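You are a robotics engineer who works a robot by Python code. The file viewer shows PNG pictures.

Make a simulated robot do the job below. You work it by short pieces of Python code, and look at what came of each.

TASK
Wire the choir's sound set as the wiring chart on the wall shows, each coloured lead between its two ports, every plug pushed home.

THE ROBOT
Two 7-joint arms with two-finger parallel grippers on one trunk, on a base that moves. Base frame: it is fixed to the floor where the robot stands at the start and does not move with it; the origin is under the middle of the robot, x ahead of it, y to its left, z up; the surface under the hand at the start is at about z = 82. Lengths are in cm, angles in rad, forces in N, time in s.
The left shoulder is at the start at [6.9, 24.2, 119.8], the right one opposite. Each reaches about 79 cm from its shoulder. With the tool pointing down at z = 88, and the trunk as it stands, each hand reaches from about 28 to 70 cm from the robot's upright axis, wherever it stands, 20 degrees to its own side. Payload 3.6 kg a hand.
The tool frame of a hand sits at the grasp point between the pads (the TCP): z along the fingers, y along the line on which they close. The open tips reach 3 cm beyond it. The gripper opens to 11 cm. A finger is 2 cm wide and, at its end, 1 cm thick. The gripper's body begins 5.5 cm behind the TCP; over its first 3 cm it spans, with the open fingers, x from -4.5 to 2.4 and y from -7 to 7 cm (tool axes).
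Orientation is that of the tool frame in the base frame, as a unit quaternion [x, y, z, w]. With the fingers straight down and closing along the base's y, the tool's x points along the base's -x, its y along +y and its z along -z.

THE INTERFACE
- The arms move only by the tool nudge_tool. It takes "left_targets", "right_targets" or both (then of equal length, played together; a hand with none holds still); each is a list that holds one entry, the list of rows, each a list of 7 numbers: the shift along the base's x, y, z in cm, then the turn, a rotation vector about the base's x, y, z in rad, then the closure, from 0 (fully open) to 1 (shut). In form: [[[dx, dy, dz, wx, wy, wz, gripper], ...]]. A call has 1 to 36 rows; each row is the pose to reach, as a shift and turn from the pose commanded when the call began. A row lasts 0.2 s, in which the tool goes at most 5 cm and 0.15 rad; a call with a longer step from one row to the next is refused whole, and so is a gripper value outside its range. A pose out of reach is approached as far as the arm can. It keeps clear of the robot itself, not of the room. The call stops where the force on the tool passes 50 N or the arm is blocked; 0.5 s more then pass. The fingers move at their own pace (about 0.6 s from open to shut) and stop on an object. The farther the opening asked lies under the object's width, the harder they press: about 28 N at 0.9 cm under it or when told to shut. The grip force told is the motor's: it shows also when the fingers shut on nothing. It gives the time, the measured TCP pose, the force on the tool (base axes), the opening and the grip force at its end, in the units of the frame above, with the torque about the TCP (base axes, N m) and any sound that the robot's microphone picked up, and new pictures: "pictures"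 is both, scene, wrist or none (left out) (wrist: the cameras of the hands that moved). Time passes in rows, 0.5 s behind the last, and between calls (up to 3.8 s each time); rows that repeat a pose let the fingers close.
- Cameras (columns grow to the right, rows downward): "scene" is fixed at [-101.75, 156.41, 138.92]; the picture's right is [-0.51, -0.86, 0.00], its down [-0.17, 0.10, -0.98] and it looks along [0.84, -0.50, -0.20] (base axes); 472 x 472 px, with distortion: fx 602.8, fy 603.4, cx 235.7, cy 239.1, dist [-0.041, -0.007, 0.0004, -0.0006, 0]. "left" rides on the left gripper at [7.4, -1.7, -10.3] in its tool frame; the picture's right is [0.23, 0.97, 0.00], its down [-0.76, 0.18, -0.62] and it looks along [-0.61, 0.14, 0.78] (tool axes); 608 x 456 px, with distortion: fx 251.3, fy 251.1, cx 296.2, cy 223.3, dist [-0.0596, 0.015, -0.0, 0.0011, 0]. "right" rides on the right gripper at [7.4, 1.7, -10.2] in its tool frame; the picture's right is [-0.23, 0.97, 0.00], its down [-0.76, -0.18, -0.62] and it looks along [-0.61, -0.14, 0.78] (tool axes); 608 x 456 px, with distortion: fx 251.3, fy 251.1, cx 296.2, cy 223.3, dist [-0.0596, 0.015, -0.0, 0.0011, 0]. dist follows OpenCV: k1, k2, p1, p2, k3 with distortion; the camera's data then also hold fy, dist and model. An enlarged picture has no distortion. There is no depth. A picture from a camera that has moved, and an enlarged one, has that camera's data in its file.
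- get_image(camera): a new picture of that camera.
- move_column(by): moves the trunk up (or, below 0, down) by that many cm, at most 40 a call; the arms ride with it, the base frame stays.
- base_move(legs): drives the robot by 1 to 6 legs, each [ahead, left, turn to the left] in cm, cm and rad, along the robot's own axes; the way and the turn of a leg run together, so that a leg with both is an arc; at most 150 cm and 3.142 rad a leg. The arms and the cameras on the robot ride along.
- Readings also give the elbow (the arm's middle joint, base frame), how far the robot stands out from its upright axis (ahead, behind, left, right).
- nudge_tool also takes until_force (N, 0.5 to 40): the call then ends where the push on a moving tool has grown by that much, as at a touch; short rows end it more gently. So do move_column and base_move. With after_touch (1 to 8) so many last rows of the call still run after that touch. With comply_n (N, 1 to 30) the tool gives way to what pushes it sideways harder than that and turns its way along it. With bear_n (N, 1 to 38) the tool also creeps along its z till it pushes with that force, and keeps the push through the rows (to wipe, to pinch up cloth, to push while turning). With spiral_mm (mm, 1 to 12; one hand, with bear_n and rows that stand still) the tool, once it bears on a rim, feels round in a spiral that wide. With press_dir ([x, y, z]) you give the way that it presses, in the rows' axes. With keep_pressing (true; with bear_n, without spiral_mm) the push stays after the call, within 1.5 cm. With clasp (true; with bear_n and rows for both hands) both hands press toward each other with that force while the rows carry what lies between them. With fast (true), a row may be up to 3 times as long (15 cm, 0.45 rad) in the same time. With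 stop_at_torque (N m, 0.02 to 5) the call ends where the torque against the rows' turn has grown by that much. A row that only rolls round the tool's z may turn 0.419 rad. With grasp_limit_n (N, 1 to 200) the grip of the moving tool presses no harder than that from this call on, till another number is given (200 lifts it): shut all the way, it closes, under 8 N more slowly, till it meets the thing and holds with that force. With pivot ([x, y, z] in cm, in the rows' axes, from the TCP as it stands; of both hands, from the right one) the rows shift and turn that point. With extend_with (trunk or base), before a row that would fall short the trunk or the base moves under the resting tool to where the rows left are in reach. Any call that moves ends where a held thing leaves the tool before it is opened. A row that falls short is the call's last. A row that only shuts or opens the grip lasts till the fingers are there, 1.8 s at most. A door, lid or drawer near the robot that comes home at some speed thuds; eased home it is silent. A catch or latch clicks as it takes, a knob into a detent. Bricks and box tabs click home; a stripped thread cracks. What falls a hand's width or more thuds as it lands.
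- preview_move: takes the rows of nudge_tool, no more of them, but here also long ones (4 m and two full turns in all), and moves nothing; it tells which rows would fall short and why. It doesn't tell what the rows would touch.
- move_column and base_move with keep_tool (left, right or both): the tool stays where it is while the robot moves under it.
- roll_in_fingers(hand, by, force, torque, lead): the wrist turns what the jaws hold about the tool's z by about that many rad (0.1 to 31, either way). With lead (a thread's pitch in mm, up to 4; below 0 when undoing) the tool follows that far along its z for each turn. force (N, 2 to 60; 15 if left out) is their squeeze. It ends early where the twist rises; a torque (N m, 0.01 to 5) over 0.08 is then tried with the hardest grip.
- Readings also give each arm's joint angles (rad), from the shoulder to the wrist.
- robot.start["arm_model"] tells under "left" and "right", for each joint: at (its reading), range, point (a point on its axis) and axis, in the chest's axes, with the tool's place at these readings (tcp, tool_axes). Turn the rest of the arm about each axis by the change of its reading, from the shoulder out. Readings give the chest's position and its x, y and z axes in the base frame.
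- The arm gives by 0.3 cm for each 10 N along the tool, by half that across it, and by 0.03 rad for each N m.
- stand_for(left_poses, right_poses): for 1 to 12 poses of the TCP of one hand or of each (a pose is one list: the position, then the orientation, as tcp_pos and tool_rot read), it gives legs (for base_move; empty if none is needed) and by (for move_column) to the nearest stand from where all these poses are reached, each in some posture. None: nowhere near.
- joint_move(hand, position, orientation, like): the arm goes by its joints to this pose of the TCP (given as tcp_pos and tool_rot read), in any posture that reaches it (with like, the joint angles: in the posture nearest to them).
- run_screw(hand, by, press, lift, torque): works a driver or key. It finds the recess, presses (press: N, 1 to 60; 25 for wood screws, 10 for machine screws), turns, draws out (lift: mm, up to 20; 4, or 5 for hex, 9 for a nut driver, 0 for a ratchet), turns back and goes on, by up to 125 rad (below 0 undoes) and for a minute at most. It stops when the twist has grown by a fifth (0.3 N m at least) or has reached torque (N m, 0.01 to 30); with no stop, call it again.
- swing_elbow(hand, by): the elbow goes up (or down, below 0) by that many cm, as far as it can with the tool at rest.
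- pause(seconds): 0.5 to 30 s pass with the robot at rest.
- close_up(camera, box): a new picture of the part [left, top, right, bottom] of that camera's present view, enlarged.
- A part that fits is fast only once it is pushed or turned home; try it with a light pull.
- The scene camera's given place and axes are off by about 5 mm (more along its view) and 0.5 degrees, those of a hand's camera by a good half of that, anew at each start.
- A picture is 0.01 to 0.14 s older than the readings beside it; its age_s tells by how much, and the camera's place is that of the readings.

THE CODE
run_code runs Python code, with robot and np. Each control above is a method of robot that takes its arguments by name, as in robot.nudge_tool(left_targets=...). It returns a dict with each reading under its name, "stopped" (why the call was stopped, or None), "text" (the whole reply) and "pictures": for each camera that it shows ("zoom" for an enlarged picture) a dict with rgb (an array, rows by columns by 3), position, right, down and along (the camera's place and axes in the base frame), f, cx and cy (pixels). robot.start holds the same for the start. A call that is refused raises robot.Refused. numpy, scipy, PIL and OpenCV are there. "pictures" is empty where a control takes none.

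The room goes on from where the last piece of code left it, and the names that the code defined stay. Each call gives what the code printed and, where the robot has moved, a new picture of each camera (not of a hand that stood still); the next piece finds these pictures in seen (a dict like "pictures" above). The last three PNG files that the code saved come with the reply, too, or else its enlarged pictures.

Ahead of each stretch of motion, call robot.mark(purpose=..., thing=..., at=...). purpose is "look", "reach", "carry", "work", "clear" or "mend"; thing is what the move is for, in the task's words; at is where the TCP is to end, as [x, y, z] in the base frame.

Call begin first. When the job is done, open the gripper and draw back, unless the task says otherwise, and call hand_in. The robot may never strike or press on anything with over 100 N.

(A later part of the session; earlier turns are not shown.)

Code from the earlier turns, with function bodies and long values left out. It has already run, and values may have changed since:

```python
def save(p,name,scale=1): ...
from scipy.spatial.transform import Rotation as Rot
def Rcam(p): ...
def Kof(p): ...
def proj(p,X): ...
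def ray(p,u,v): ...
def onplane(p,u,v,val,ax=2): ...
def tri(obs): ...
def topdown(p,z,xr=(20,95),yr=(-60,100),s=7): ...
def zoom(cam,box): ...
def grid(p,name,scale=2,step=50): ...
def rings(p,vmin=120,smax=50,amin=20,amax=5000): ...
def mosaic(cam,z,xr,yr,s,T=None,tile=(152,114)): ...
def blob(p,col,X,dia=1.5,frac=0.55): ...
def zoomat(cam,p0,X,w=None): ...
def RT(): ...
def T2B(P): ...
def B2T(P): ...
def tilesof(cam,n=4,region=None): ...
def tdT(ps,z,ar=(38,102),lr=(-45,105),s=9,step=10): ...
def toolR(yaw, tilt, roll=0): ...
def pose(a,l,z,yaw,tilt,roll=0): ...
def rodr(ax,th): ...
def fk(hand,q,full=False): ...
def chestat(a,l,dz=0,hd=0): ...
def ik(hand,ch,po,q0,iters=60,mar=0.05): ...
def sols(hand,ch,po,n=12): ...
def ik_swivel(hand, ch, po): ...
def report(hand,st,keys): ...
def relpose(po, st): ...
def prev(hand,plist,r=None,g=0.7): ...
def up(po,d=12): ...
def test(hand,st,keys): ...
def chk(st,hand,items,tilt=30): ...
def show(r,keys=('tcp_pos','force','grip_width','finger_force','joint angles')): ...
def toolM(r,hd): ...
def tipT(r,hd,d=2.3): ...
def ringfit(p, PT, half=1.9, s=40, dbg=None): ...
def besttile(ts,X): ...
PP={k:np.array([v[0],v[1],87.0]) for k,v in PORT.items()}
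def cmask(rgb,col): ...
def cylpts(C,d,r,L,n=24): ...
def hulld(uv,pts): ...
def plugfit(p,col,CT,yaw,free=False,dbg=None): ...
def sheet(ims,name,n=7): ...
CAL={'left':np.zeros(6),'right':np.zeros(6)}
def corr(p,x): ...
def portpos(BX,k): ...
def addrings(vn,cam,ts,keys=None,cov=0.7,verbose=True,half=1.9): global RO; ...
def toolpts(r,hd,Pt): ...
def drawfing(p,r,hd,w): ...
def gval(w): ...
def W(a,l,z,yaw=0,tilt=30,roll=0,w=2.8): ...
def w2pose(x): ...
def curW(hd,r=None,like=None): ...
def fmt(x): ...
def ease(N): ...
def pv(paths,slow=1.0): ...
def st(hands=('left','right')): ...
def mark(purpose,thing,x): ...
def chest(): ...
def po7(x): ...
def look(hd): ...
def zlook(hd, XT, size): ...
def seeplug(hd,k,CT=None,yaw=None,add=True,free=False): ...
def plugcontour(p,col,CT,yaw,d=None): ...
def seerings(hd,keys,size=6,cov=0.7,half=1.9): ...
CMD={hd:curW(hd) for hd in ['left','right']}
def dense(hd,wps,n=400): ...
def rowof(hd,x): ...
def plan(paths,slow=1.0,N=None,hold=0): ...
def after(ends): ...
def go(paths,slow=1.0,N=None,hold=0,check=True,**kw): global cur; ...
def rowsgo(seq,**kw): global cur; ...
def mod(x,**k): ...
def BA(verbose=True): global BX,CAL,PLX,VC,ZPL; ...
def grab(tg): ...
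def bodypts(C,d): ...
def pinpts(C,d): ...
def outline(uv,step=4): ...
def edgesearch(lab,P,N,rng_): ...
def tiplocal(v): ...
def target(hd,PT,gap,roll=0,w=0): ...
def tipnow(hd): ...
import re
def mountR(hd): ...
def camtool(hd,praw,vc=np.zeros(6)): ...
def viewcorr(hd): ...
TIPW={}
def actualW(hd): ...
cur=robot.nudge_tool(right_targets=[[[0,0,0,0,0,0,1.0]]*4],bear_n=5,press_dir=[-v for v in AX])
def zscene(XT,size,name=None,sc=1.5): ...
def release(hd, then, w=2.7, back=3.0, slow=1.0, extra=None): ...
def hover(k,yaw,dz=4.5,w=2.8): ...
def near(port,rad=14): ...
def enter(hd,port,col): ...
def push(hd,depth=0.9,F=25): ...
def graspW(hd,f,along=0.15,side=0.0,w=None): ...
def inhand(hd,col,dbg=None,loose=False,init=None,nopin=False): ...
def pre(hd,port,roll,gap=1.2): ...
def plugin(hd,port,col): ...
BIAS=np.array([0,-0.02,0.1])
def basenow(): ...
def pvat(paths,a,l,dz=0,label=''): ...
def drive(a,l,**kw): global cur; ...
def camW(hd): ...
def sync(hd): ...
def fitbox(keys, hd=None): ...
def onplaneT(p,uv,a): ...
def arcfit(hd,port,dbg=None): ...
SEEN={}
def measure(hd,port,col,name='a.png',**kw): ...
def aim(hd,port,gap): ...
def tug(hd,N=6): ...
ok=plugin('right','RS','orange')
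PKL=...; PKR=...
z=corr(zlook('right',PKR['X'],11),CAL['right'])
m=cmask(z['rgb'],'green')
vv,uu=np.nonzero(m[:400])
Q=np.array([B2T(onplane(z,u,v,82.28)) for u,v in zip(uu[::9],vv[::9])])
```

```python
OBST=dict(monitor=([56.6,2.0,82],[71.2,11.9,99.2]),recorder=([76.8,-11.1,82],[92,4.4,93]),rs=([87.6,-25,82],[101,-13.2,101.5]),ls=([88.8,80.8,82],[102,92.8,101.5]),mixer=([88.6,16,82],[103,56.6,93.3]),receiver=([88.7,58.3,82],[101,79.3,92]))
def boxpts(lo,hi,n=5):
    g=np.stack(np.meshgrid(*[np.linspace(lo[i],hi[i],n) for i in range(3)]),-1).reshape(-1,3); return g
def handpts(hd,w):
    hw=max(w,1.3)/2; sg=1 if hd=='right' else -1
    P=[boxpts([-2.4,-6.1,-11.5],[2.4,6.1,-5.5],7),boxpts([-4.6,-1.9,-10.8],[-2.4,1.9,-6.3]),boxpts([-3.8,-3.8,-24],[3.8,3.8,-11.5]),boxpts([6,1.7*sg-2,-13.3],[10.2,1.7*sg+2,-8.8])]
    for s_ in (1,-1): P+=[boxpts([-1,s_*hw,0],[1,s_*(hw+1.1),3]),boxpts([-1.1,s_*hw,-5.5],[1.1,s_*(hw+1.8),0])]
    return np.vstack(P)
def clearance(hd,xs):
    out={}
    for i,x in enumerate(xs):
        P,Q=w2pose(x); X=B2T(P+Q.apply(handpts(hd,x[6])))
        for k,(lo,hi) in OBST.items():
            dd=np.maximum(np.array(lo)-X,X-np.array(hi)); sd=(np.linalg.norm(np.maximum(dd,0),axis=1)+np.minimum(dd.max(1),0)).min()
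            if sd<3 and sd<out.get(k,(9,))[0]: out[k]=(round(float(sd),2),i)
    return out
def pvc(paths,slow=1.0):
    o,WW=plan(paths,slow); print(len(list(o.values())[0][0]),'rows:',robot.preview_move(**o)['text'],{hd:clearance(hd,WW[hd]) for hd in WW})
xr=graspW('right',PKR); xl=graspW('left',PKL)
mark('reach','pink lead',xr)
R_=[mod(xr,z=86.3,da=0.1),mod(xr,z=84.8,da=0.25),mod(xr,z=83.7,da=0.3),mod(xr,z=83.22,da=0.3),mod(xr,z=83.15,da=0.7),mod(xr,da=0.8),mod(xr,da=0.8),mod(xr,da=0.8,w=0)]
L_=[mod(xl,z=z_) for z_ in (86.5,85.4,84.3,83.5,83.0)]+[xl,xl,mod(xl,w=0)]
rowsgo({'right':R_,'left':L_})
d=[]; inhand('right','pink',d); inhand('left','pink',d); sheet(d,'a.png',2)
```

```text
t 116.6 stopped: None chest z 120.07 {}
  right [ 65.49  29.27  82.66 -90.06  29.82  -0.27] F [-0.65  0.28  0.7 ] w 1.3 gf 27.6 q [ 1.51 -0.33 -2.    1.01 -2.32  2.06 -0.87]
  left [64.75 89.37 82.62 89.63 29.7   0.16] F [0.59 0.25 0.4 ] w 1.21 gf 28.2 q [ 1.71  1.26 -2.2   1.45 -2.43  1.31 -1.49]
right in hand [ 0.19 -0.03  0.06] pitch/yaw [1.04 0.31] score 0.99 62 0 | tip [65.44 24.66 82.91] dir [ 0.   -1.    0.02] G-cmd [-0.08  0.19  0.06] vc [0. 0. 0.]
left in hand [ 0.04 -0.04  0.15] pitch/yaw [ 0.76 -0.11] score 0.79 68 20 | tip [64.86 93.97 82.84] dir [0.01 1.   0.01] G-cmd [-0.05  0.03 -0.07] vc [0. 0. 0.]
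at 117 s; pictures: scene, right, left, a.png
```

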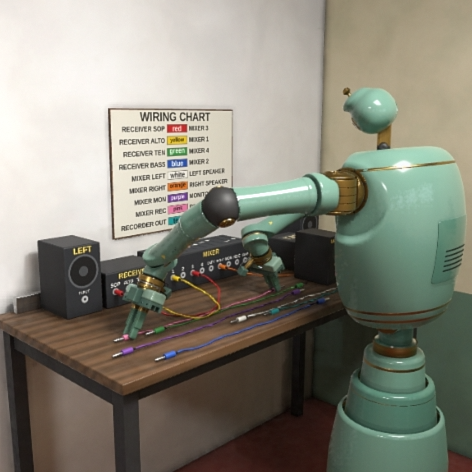

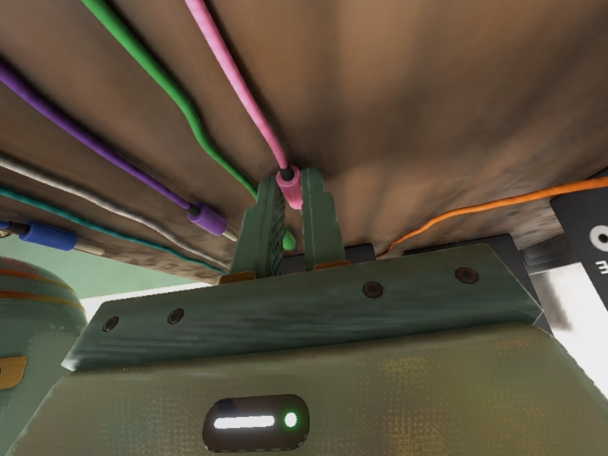

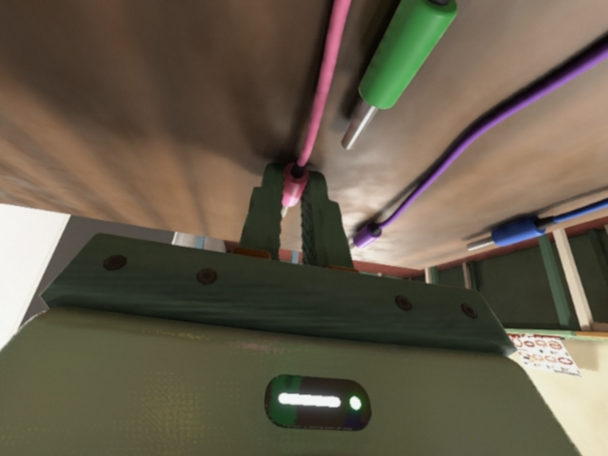

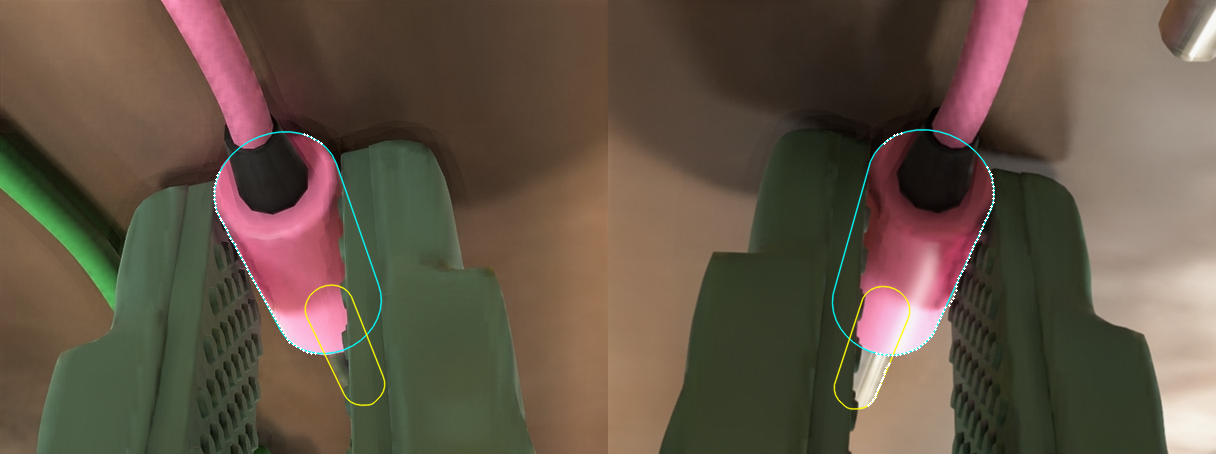

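```python
def span(WW):
    def rear(x): return x[:3]-2.5*np.array([np.cos(x[3]),np.sin(x[3]),0])
    return np.array([np.linalg.norm(rear(a)-rear(b)) for a,b in zip(WW['left'],WW['right'])]).round(0)
def pvc(paths,slow=1.0):
    o,WW=plan(paths,slow); print(len(list(o.values())[0][0]),'rows:',robot.preview_move(**o)['text'],{hd:clearance(hd,WW[hd]) for hd in WW})
    if len(WW)==2: print('span',span(WW))
    return WW
prI=pre('right','IN',38); plR=pre('left','REC',-14)
A={'right':[mod(CMD['right'],z=86,da=-1.2,dl=0.3),W(59.5,29,92,-88,w=0),W(62,22,104,-85,w=0),W(72,2,108,-85,w=0),W(73.5,-8,105,-80,w=0)],
   'left':[mod(CMD['left'],z=86,da=-1.2,dl=-0.3),W(57.5,87,92,88,w=0),W(60,78,104,80,w=0),W(70,57,108,65,w=0),W(75,44,104,50,w=0)]}
pvc(A,1.2)
B={'right':[W(71,-11,99,-55,w=0),W(67.5,-9,92,-15,30,18,0),W(68.5,-2.5,88,0,30,35,0),prI],'left':[W(78,33,96,25,30,-5,0),mod(plR,da=-2.5,dz=2.5,dl=1),plR]}
pvc({k:A[k]+B[k]+[mod(B[k][-1],da=4.4)] for k in A},1.0)
```

```text
20 rows: every row is in reach {'right': {}, 'left': {}}
span [55. 55. 54. 54. 53. 52. 52. 51. 50. 50. 50. 49. 49. 48. 48. 48. 48. 48. 48. 48.]
29 rows: every row is in reach {'right': {'monitor': (0.81, 26), 'recorder': (0.5, 28)}, 'left': {'mixer': (0.44, 28)}}
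span [55. 55. 54. 54. 54. 54. 55. 56. 57. 57. 58. 59. 59. 60. 59. 57. 54. 51. 48. 46. 44. 41. 39. 37. 34. 30. 27. 27. 27.]
at 117 s; pictures: scene
```

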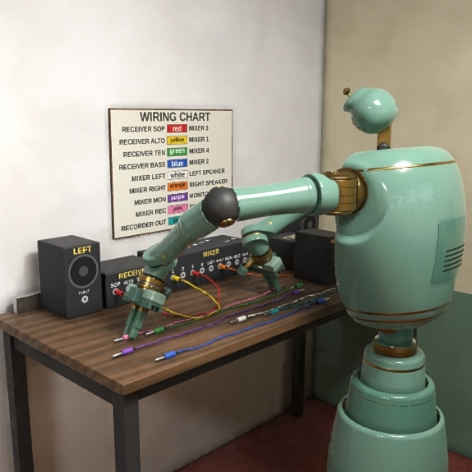

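```python
mark('carry','pink lead',A['right'][-1])
go(A,slow=1.25)
zscene([74,20,92],55,'a.png')
prI=pre('right','IN',40); B['right'][-1]=prI; B['right'][-2]=W(68.5,-2.7,88,0,30,37,0)
pvc(B,1.3)
```

```text
NOT MOVED: left hand would fall short: row 9 (row 9: joint 5 at its end (1 is at the shoulder); short by 1.5 cm and 0.017 rad; another posture of the arm reaches the last pose; with extend_with the robot looks for a place from which the rows are in reach)
Traceback (most recent call last):
  File "code62", line 2, in <module>
    go(A,slow=1.25)
    ~~^^^^^^^^^^^^^
  File "code23", line 30, in go
    if 'short' in t_: print('NOT MOVED:',t_); raise RuntimeError('out of reach')
                                              ^^^^^^^^^^^^^^^^^^^^^^^^^^^^^^^^^^
RuntimeError: out of reach
at 117 s; pictures: scene
```

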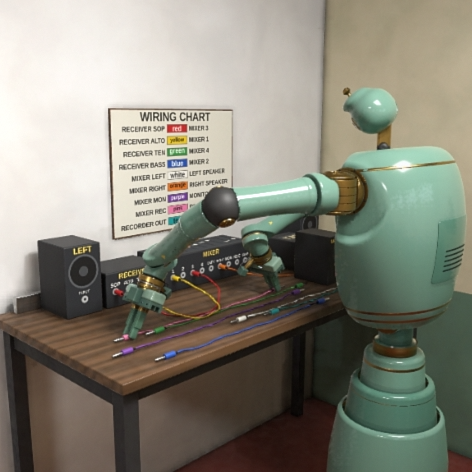

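```python
A['left']=[mod(CMD['left'],z=86,da=-1.2,dl=-0.3),W(58,87,92,82,w=0),W(63,77,103,62,w=0),W(71,57,107,55,w=0),W(75,44,104,45,w=0)]
pvc(A,1.25)
mark('carry','pink lead',A['right'][-1])
go(A,slow=1.25)
zscene([74,20,92],55,'a.png')
prI=pre('right','IN',40); B['right'][-1]=prI; B['right'][-2]=W(68.5,-2.7,88,0,30,37,0)
pvc(B,1.3)
```

```text
20 rows: every row is in reach {'right': {}, 'left': {}}
span [55. 55. 54. 54. 53. 52. 51. 51. 51. 50. 50. 49. 49. 49. 48. 48. 48. 48. 48. 48.]
t 121.1 stopped: None chest z 120.02 {}
  right [ 73.28  -8.01 104.96 -80.01  29.91   0.01] F [ 0.4  -0.42 -0.8 ] w 1.3 gf 27.6 q [ 2.23  0.77 -2.13  1.83 -2.33  2.07 -1.49]
  left [ 74.97  43.94 103.81  45.12  29.82   0.08] F [ 0.41 -0.01 -0.4 ] w 1.21 gf 28.1 q [ 1.97  0.51 -1.78  1.88 -2.54  2.09 -1.75]
26 rows: right hand would fall short: row 19, 20, 21, 22, 23, 24, 25, 26 (row 19: joint 7 at its end (1 is at the shoulder); short by 3.4 cm and 0.017 rad; another posture of the arm reaches the last pose; with extend_with the robot looks for a place from which the rows are in reach) {'right': {'monitor': (2.28, 8)}, 'left': {}}
span [48. 48. 48. 48. 47. 46. 46. 45. 44. 43. 42. 41. 40. 38. 36. 34. 33. 35. 37. 39. 42. 44. 47. 50. 52. 53.]
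at 121 s; pictures: scene, right, left, a.png
```

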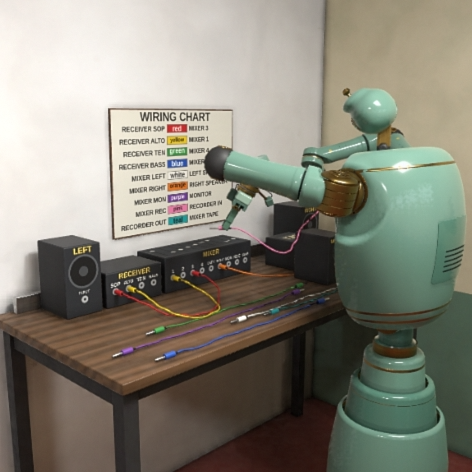

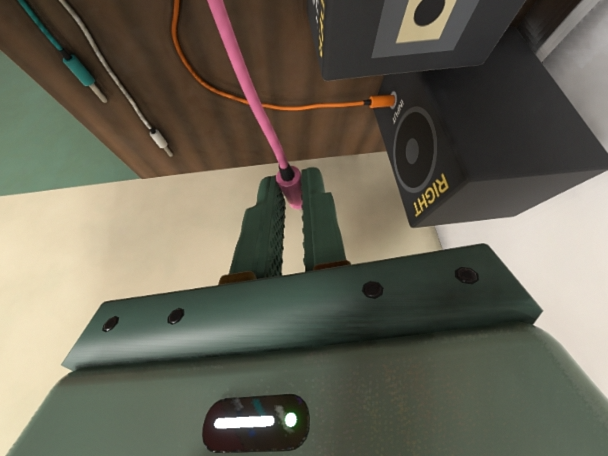

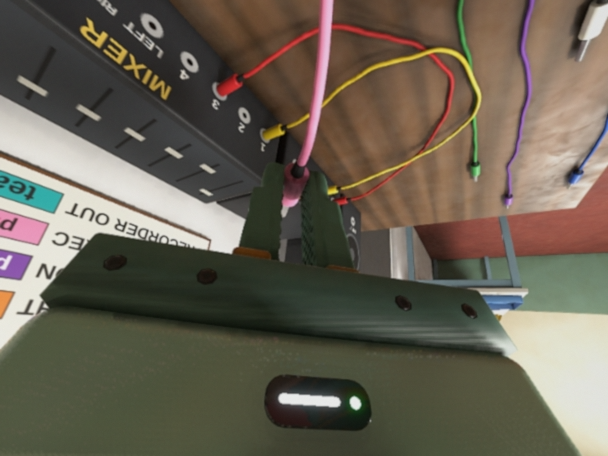

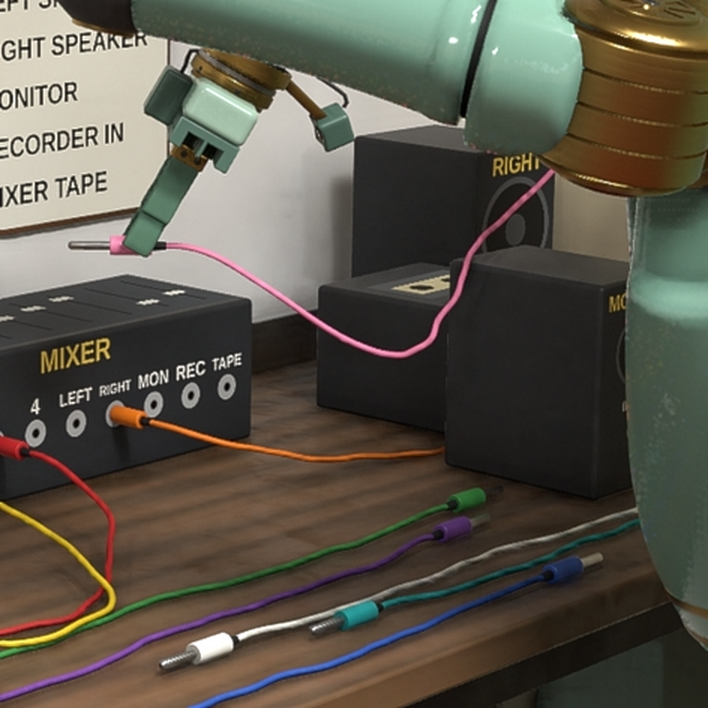

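```python
inhand('right','pink'); inhand('left','pink')
def pre(hd,port,roll,gap=1.2):
    return target(hd,PP[port]+BIAS,gap,roll)
sync('right'); sync('left')
prI=pre('right','IN',39); plR=pre('left','REC',-14); print(fmt(prI),fmt(plR))
B={'right':[W(73,-11,99,-58,w=0),W(68.5,-9,92,-15,30,18,0),W(68.7,-2.7,88,0,30,36,0),prI],'left':[W(79,34,97,25,30,-5,0),mod(plR,da=-2,dz=2.5,dl=1),plR]}
pvc(B,1.3); pvc({k:B[k]+[mod(B[k][-1],da=5.2)] for k in B},1.3);
```

```text
right in hand [ 0.21 -0.03  0.06] pitch/yaw [1.27 0.3 ] score 0.83 61 0 | tip [ 73.95 -12.46 105.06] dir [ 0.18 -0.98  0.02] G-cmd [-0.36  0.15 -0.09] vc [0. 0. 0.]
left in hand [ 0.03 -0.04  0.16] pitch/yaw [ 0.89 -0.08] score 0.7 69 21 | tip [ 78.14  47.21 104.15] dir [0.71 0.71 0.01] G-cmd [-0.08  0.05 -0.07] vc [0. 0. 0.]
right sync [-0.29  0.07 -0.07 -0.02 -0.08 -0.    0.  ]
left sync [-0.06  0.   -0.13  0.06 -0.13 -0.    0.  ]
[70.9  -0.42 87.07  0.   28.73 39.    0.  ] [ 82.82  23.43  86.95   0.    29.11 -14.     0.  ]
19 rows: every row is in reach {'right': {'monitor': (0.71, 18)}, 'left': {}}
span [48. 48. 47. 47. 46. 44. 43. 42. 41. 40. 40. 39. 38. 36. 34. 32. 29. 28. 27.]
20 rows: every row is in reach {'right': {'monitor': (1.06, 17), 'recorder': (-0.23, 19)}, 'left': {'mixer': (-0.34, 19)}}
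span [48. 47. 47. 46. 45. 44. 43. 42. 41. 40. 39. 38. 36. 34. 32. 30. 28. 27. 27. 27.]
at 121 s; pictures: scene, 693_zoom.png, 695_zoom.png
```

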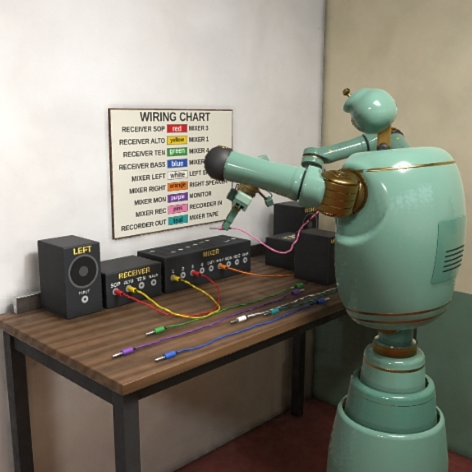

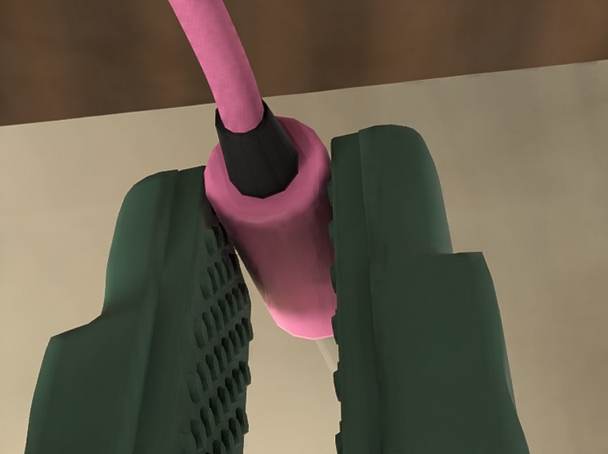

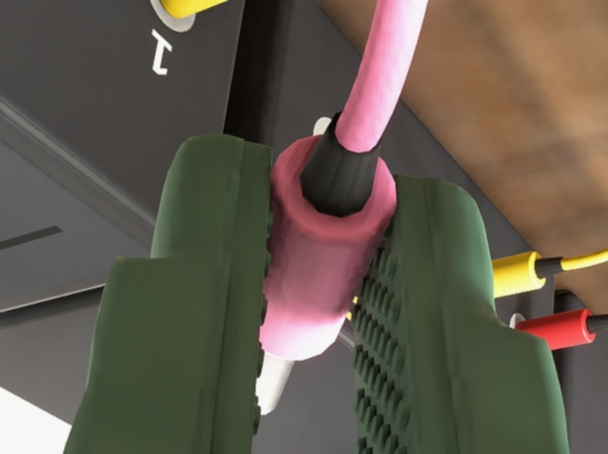

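```python
B['right']=[W(73,-11,99,-58,w=0),W(68.5,-9,92,-15,30,18,0),mod(prI,da=-1.0,dl=-1.6,dz=0.6)]
pvc(B,1.35)
mark('carry','pink lead',B['right'][-1])
go(B,slow=1.35,hold=1)
measure('right','IN','pink','a.png'); measure('left','REC','pink','b.png')
zscene([76,14,88],40,'c.png')
```

```text
19 rows: every row is in reach {'right': {'monitor': (2.03, 8)}, 'left': {}}
span [48. 48. 47. 47. 46. 44. 43. 42. 41. 40. 40. 39. 38. 36. 34. 32. 30. 29. 29.]
t 125.3 stopped: None chest z 120.05 {}
  right [70.04 -2.18 87.83  0.25 28.78 38.72] F [0.34 0.11 1.4 ] w 1.3 gf 28.6 q [ 1.76  1.35 -2.22  2.   -1.49  0.27 -2.67]
  left [ 82.65  23.46  87.4   -0.24  29.14 -13.85] F [ 0.45 -0.64 -0.3 ] w 1.21 gf 27.5 q [ 1.53  0.18 -1.76  1.39 -2.51  1.15 -1.96]
right in hand [ 0.17 -0.04  0.05] pitch/yaw [ 1.66 -0.01] score 0.91 63 0 | tip [74.81 -2.2  87.89] dir [ 1.   -0.    0.01] G-cmd [ 0.25 -0.11  0.16] vc [0. 0. 0.]
arc not found
hole - tip [ 1.99  1.76 -0.88]
left125.3 LEFT [0.   0.35 0.  ] 1.121 0.72
left in hand [ 0.07 -0.04  0.13] pitch/yaw [ 1.29 -0.07] score 0.84 69 14 | tip [87.28 23.15 87.47] dir [ 1.   -0.    0.01] G-cmd [-0.09 -0.25  0.35] vc [-0.26 -0.11  0.07]
REC arc: centre - model [ 0.   -0.09 -0.07] 65 pts, med 0.0015
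hole - tip [ 1.25  0.21 -0.54]
at 125 s; pictures: scene, right, left, a.png, b.png, c.png
```

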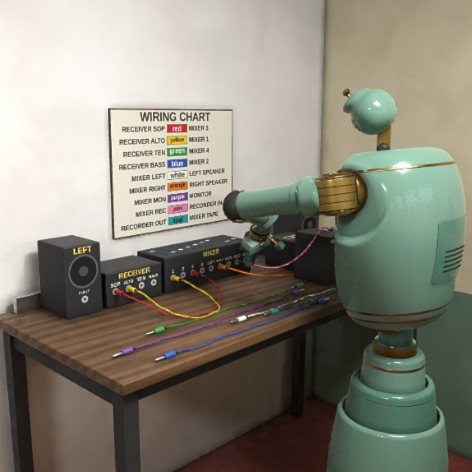

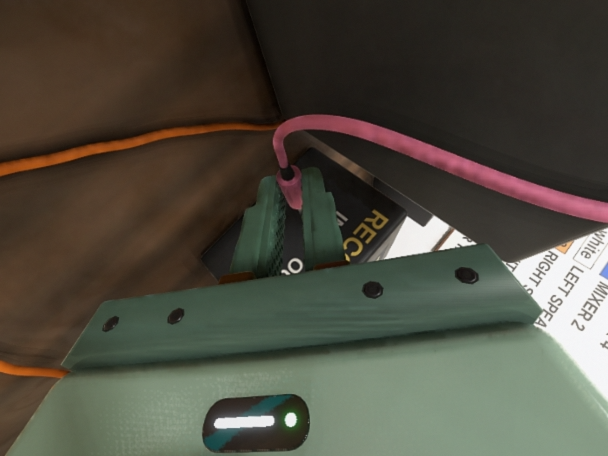

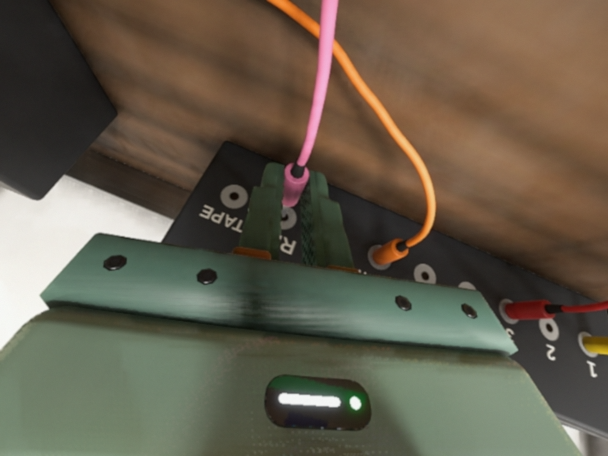

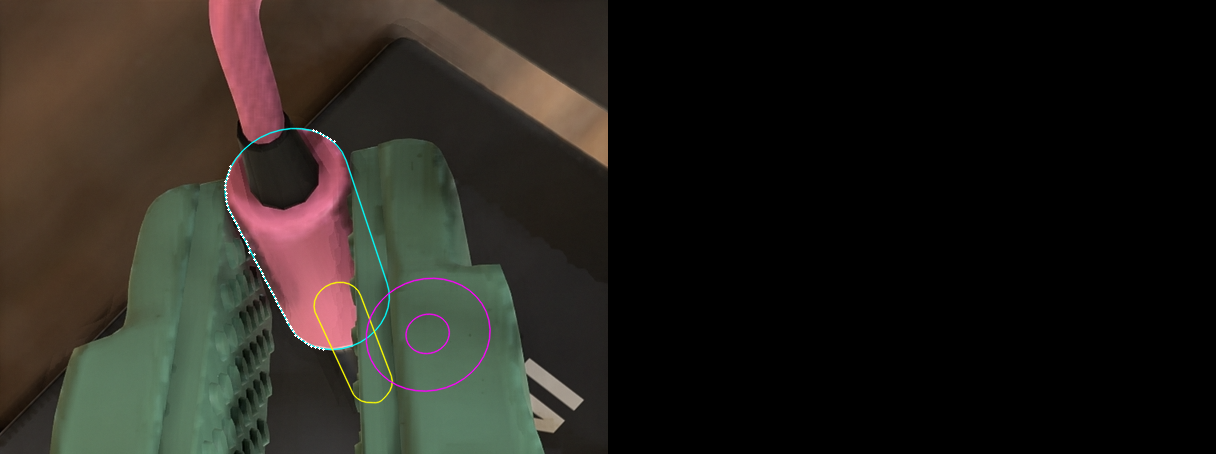

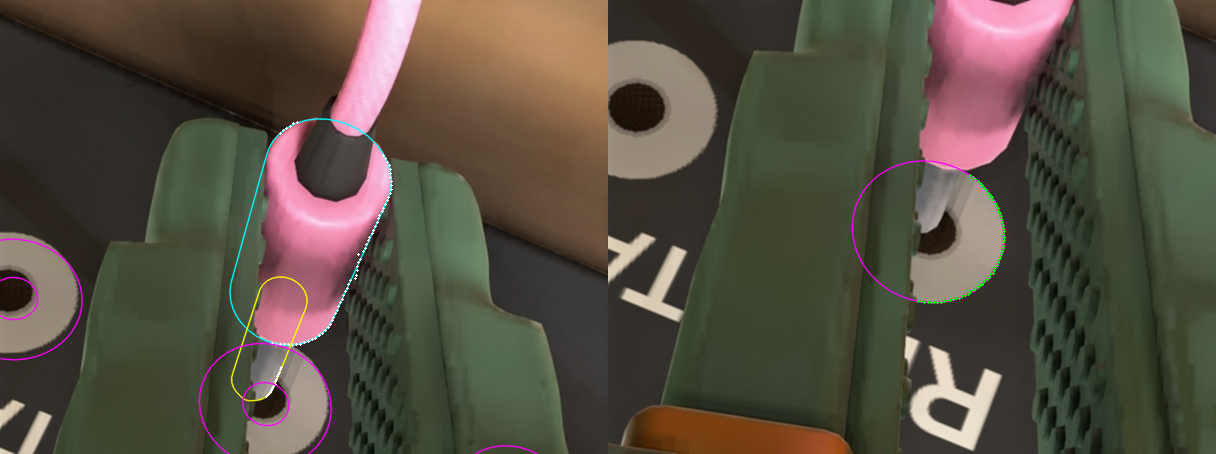

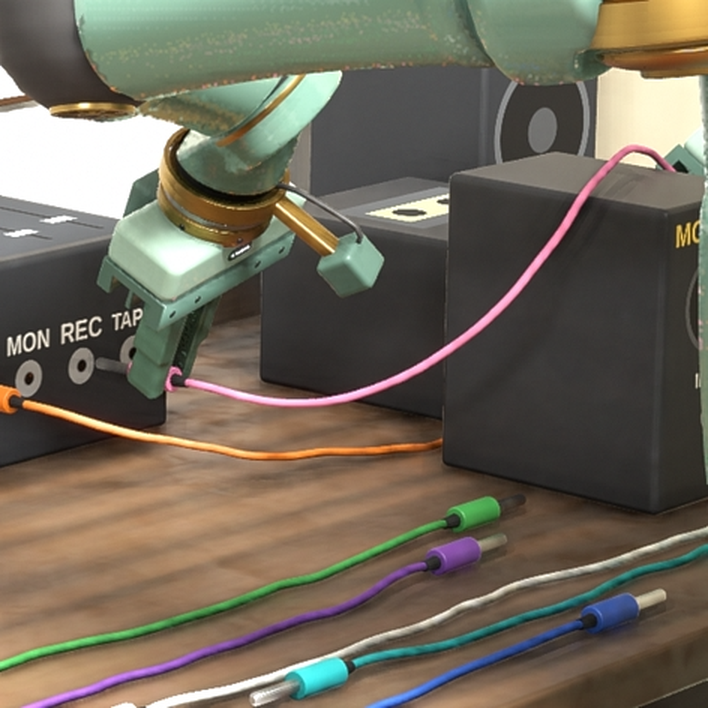

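```python
p=look('right')
for u,v in [(280,119),(262,60),(246,5)]: print(B2T(onplane(p,u,v,82.02)))
sync('right')
x=pre('right','IN',40,1.1); print(fmt(x),clearance('right',[x]))
mark('carry','pink lead',x)
go({'right':[x]},N=4,until_force=5)
measure('right','IN','pink','a.png')
```

```text
[71.62  1.76 82.02]
[66.9   1.91 82.02]
[64.02  2.05 82.02]
right sync [ 0.19 -0.14  0.16  0.31  0.17 -0.28  0.  ]
[71.04 -0.4  87.1   0.   28.34 40.    0.  ] {'monitor': (0.7, 0)}
t 126.8 stopped: None chest z 120.26 {}
  right [71.04 -0.23 86.98  0.18 28.55 40.03] F [ 0.39 -0.11  0.2 ] w 1.3 gf 27.5 q [ 1.59  1.29 -2.06  1.96 -1.56  0.25 -2.57]
right in hand [ 0.18 -0.04  0.05] pitch/yaw [ 1.7 -0. ] score 0.92 63 0 | tip [75.78 -0.38 87.07] dir [ 1. -0.  0.] G-cmd [ 0.08  0.1  -0.06] vc [0. 0. 0.]
IN arc: centre - model [ 0.   -0.    0.03] 55 pts, med 0.0007000000000000001
hole - tip [ 1.02 -0.07 -0.03]
at 127 s; pictures: scene, right, a.png
```

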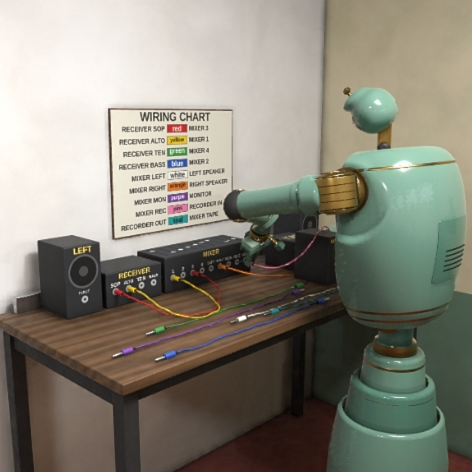

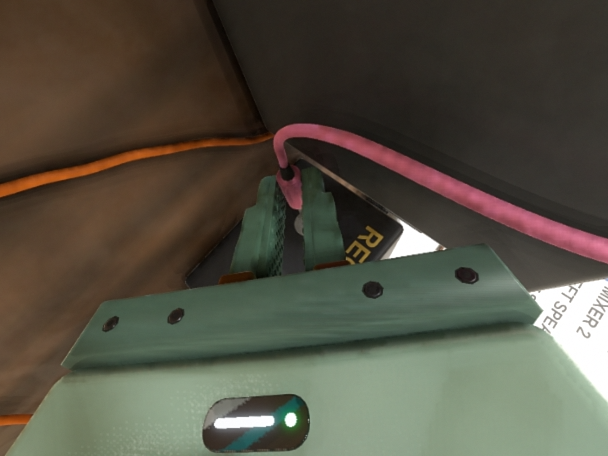

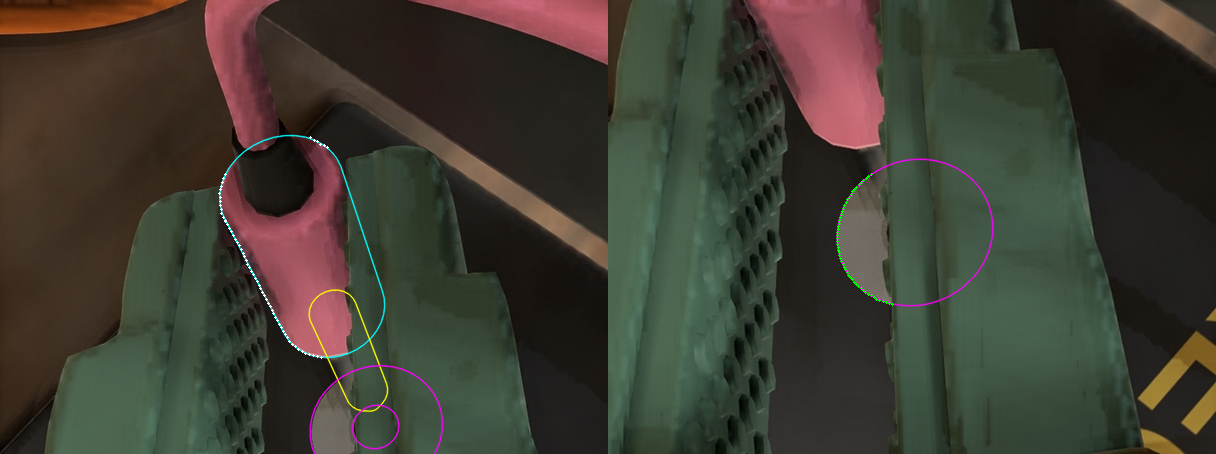

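```python
def aim(hd,port,gap):
    act=actualW(hd); off=act-CMD[hd]; b=Rot.from_rotvec([act[5],0,0]).apply([0,0,0.09])
    x=target(hd,SEEN[hd]+b,gap,np.degrees(act[5])); return x-off
ok=plugin('right','IN','pink'); print(ok)
save(zlook('right',PP['IN']-[1.5,0,0],12),'a.png'); zscene([76,14,88],40,'c.png')
```

```text
t 128.3 stopped: None chest z 120.25 {}
  right [72.94 -0.41 87.09 -0.32 28.05 40.29] F [0.06 0.61 0.4 ] w 1.3 gf 28.3 q [ 1.56  1.26 -2.    1.89 -1.41  0.28 -2.72]
t 130.5 stopped: None chest z 120.2 {'heard': 'snap'}
  right [75.21 -0.21 87.09 -0.41 26.7  40.52] F [-17.49   1.26   1.7 ] w 1.3 gf 28.4 q [ 1.5   1.19 -1.92  1.78 -1.27  0.36 -2.88]
t 131.1 stopped: None chest z 120.21 {}
  right [75.16 -0.32 87.09  0.   28.02 40.12] F [ 5.39  1.12 -3.  ] w 1.3 gf 27.9 q [ 1.52  1.21 -1.95  1.81 -1.34  0.32 -2.8 ]
pull 5.4 moved -0.05
True
at 131 s; pictures: scene, right, a.png, c.png
```

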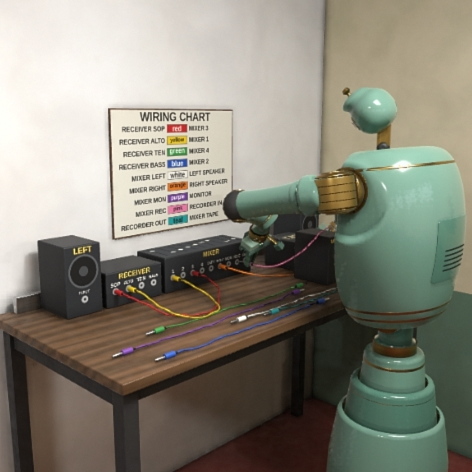

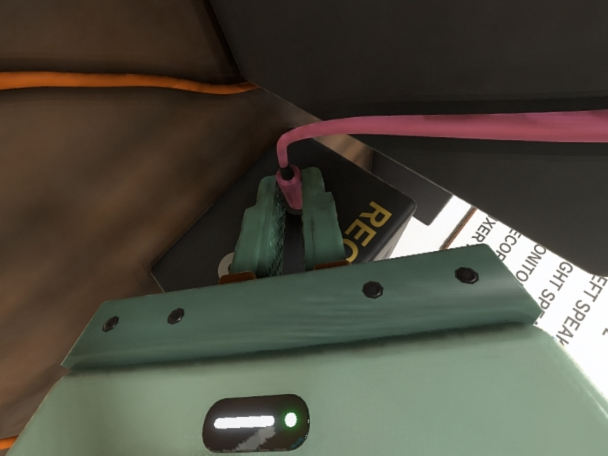

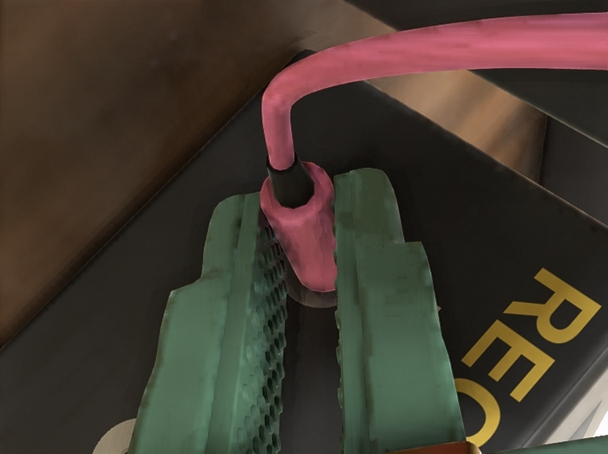

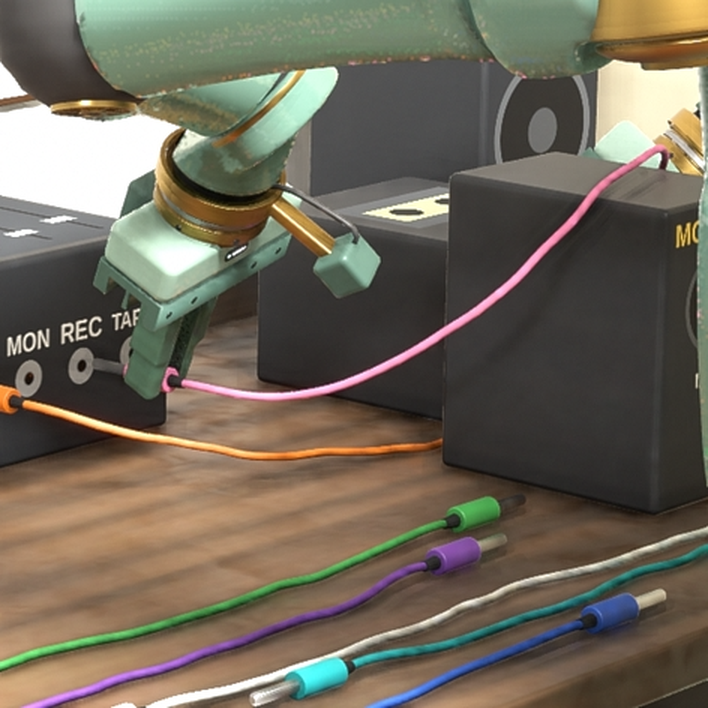

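```python
x=W(68,-3,108,-55); mark('clear','pink lead',x)
release('right',[W(70,-8,95,-3,30,30,2.5),W(69,-8,104,-25,30,10),x],w=2.4)
sync('left'); measure('left','REC','pink','b.png')
zscene([76,14,88],40,'c.png')
```

```text
t 135.4 stopped: None chest z 120.04 {}
  right [ 67.99  -2.8  107.89 -54.95  30.11   0.26] F [-0.11 -0.39  0.3 ] w 2.81 gf 0.0 q [ 2.15  0.89 -1.83  2.2  -2.54  2.27 -1.76]
left sync [ 0.    0.01  0.38 -0.27  0.    0.17  0.  ]
left135.4 LEFT [0.   0.16 0.11] 1.062 0.94
left in hand [ 0.07 -0.04  0.13] pitch/yaw [ 1.3  -0.06] score 0.85 69 14 | tip [87.47 23.33 87.46] dir [ 1.   -0.    0.01] G-cmd [ 0.1  -0.09 -0.04] vc [-0.09 -0.14  0.06]
REC arc: centre - model [ 0.   -0.01  0.  ] 61 pts, med 0.0003
hole - tip [ 1.06  0.1  -0.45]
at 135 s; pictures: scene, right, b.png, c.png
```

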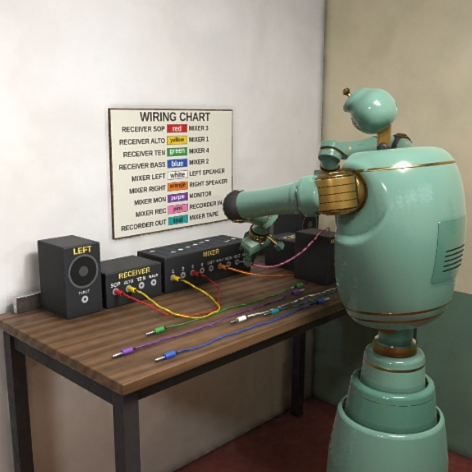

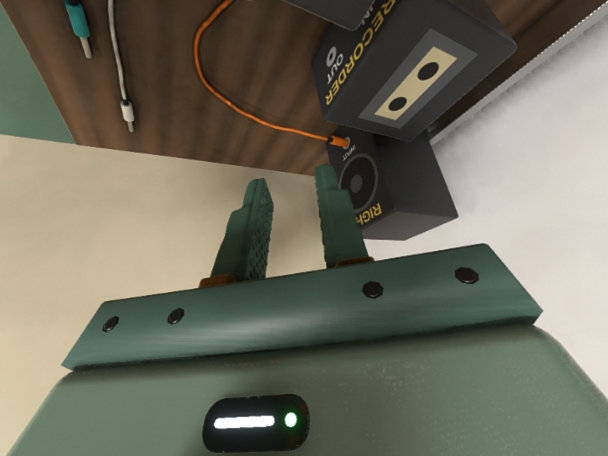

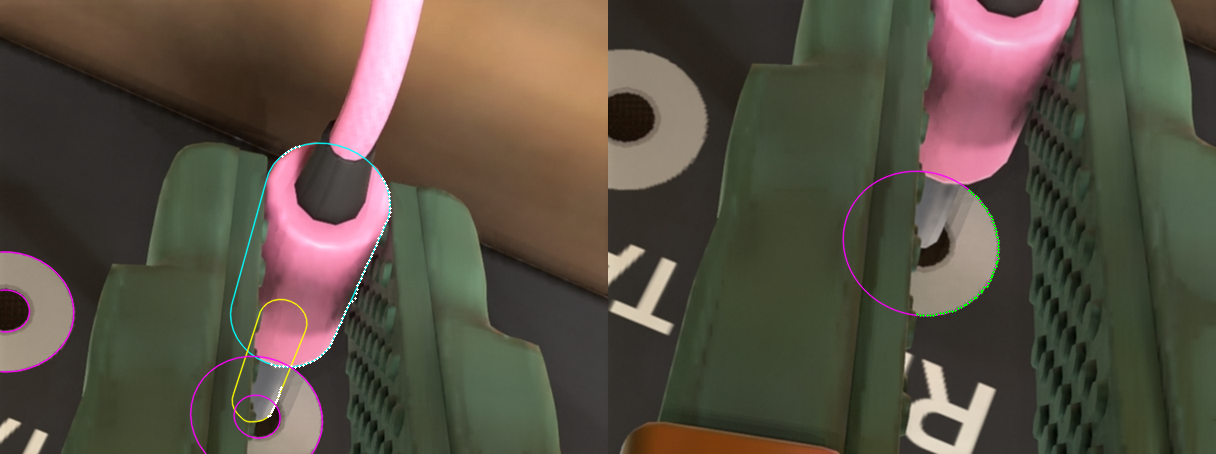

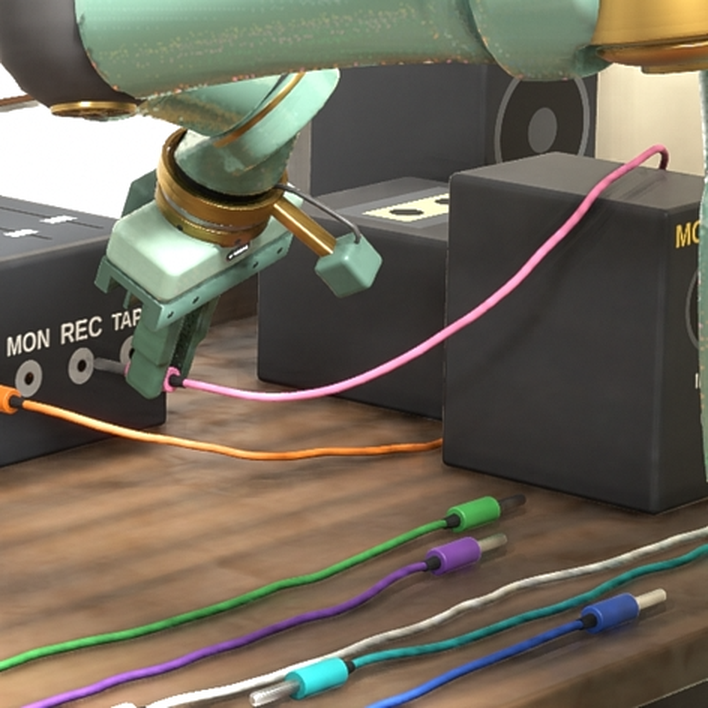

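```python
ok=plugin('left','REC','pink'); print(ok)
if ok:
    x=W(71,52,103,55); mark('clear','pink lead',x)
    release('left',[W(79,29,98,8,30,-8),x])
    zscene([76,18,88],40,'c.png')
```

```text
t 137.1 stopped: None chest z 120.05 {}
  left [ 84.66  23.57  86.86   0.23  28.72 -14.03] F [-1.26 -0.07 -0.1 ] w 1.21 gf 28.1 q [ 1.51  0.15 -1.75  1.27 -2.45  1.09 -2.03]
t 139.2 stopped: None chest z 120.07 {'heard': 'snap'}
  left [ 86.8   23.51  86.82   0.35  27.4  -14.09] F [-24.81   4.82   2.  ] w 1.22 gf 28.6 q [ 1.5   0.09 -1.73  1.1  -2.33  1.06 -2.17]
t 139.9 stopped: None chest z 120.07 {}
  left [ 86.82  23.53  86.82   0.05  29.09 -14.16] F [ 6.99 -3.26  0.2 ] w 1.22 gf 28.1 q [ 1.5   0.12 -1.74  1.17 -2.4   1.05 -2.09]
pull 7.0 moved 0.02
True
t 144.4 stopped: None chest z 120.13 {}
  left [ 70.94  51.78 102.77  54.99  29.94   0.05] F [-0.24  0.27  0.4 ] w 2.73 gf 0.1 q [ 2.11  0.7  -1.98  2.06 -2.44  2.   -1.55]
at 144 s; pictures: scene, left, c.png
```

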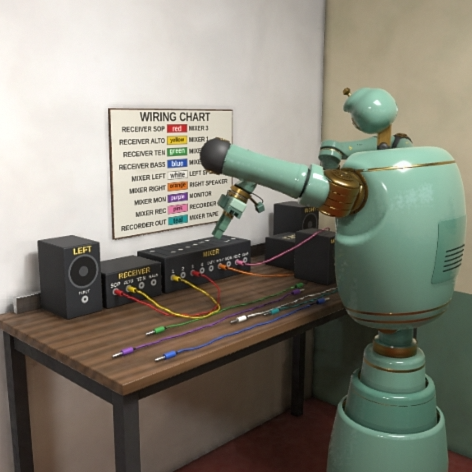

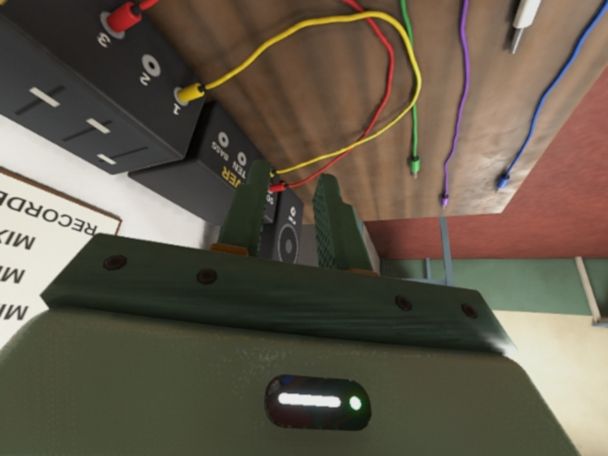

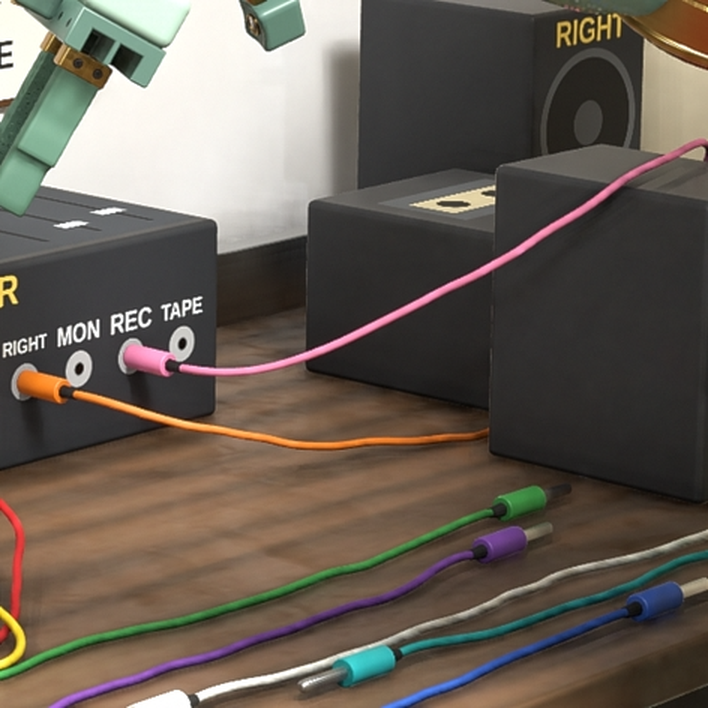

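```python
def P_(k,yaw,dz=0): return W(PLX[k][0],PLX[k][1],82.72+dz,yaw)
def I_(k,roll,gap): return W(PP[k][0]-4.6-gap,PP[k][1],87,0,29,roll)
SEQ=dict(
 green=([W(66,20,100,-80),P_('greenR',-90),W(57,22,92,-82),W(62,29,101,-55),W(75,38,99,-15,30,8),I_('M4',10,1),I_('M4',10,-4)],
        [W(66,78,100,70),P_('greenL',90),W(57,79,92,80),W(62,76,101,55),W(75,69,99,15),I_('TEN',0,1),I_('TEN',0,-4)]),
 white=([W(62,-5,108,-60),P_('whiteR',-90,5),P_('whiteR',-90),W(52,-24,100,-70),W(56,-8,115,-60),W(68,22,115,-30),I_('LEFT',5,1),I_('LEFT',5,-4)],
        [W(62,62,100,65),P_('whiteL',90,5),P_('whiteL',90),W(57,59,97,70),W(60,72,112,55),W(70,88,112,25),I_('LS',0,1),I_('LS',0,-4)]),
 blue=([W(60,30,98,-70),P_('blueR',-90,5),P_('blueR',-90),W(53,30,93,-75),W(64,36,101,-50),W(75,44,99,-15,30,15),I_('M2',22,1),I_('M2',22,-4)],
        [W(60,88,98,60),P_('blueL',90,5),P_('blueL',90),W(53,88,93,70),W(64,80,101,45),W(75,68,99,15,30,-12),I_('BASS',-20,1),I_('BASS',-20,-4)]))
def tryst(name,a,l,dz=0):
    R_,L_=SEQ[name]; b=basenow(); sh=np.array([b[0]-a,b[1]-l,-dz,0,0,0,0])
    o={hd+'_targets':[[rowof(hd,x+sh) for x in xs]] for hd,xs in dict(right=R_,left=L_).items()}
    t_=robot.preview_move(**o)['text']; t_=re.sub(r'\(1 is at the shoulder\)|another posture of the arm reaches the last pose|with extend_with.*?in reach|would fall short','',t_); print(name,(a,l,dz),t_.replace('\n',' | '))
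for st_ in [(23,45,0),(20,45,0),(23,45,6),(19,47,3),(22,50,0)]:
    for n in SEQ: tryst(n,*st_)
```

```text
green (23, 45, 0) every row is in reach
white (23, 45, 0) right hand : row 7, 8 (row 7: joint 1, 2 at its end ; short by 13.4 cm and 0.209 rad; ; )
blue (23, 45, 0) left hand : row 2, 3, 4, 5 (row 2: joint 3, 5 at its end ; short by 9.8 cm and 0.332 rad; ; ) | right hand : row 2 (row 2: the arm would meet the robot's body; short by 1.0 cm and 0.017 rad; ; )
green (20, 45, 0) every row is in reach
white (20, 45, 0) left hand : row 8 (row 8: joint 7 at its end ; short by 1.3 cm and 0.0 rad; ; ) | right hand : row 7, 8 (row 7: joint 1, 2 at its end ; short by 15.5 cm and 0.227 rad; ; )
blue (20, 45, 0) left hand : row 2, 3, 4 (row 2: joint 3, 5 at its end ; short by 2.2 cm and 0.07 rad; ; )
green (23, 45, 6) every row is in reach
white (23, 45, 6) every row is in reach
blue (23, 45, 6) left hand : row 2, 3, 4, 5 (row 2: joint 3, 5 at its end ; short by 11.8 cm and 0.384 rad; ; )
green (19, 47, 3) every row is in reach
white (19, 47, 3) left hand : row 8 (row 8: joint 7 at its end ; short by 1.1 cm and 0.0 rad; ; )
blue (19, 47, 3) every row is in reach
green (22, 50, 0) every row is in reach
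white (22, 50, 0) every row is in reach
blue (22, 50, 0) left hand : row 3, 4, 5 (row 3: joint 3, 4, 5 at its end ; short by 3.9 cm and 0.0 rad; ; )
at 144 s; pictures: scene
```

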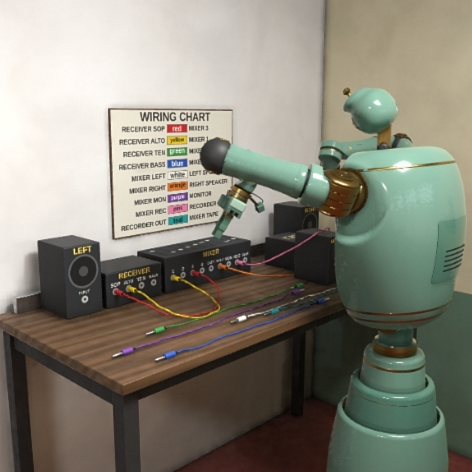

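```python
for st_ in [(19,50,0),(18,50,0),(20,50,0),(19,52,0),(19,48,0)]:
    for n in SEQ: tryst(n,*st_)
```

```text
green (19, 50, 0) every row is in reach
white (19, 50, 0) every row is in reach
blue (19, 50, 0) every row is in reach
green (18, 50, 0) every row is in reach
white (18, 50, 0) every row is in reach
blue (18, 50, 0) every row is in reach
green (20, 50, 0) every row is in reach
white (20, 50, 0) every row is in reach
blue (20, 50, 0) every row is in reach
green (19, 52, 0) every row is in reach
white (19, 52, 0) every row is in reach
blue (19, 52, 0) every row is in reach
green (19, 48, 0) every row is in reach
white (19, 48, 0) right hand : row 7, 8 (row 7: joint 1, 2 at its end ; short by 11.9 cm and 0.192 rad; ; )
blue (19, 48, 0) every row is in reach
at 144 s; pictures: scene
```

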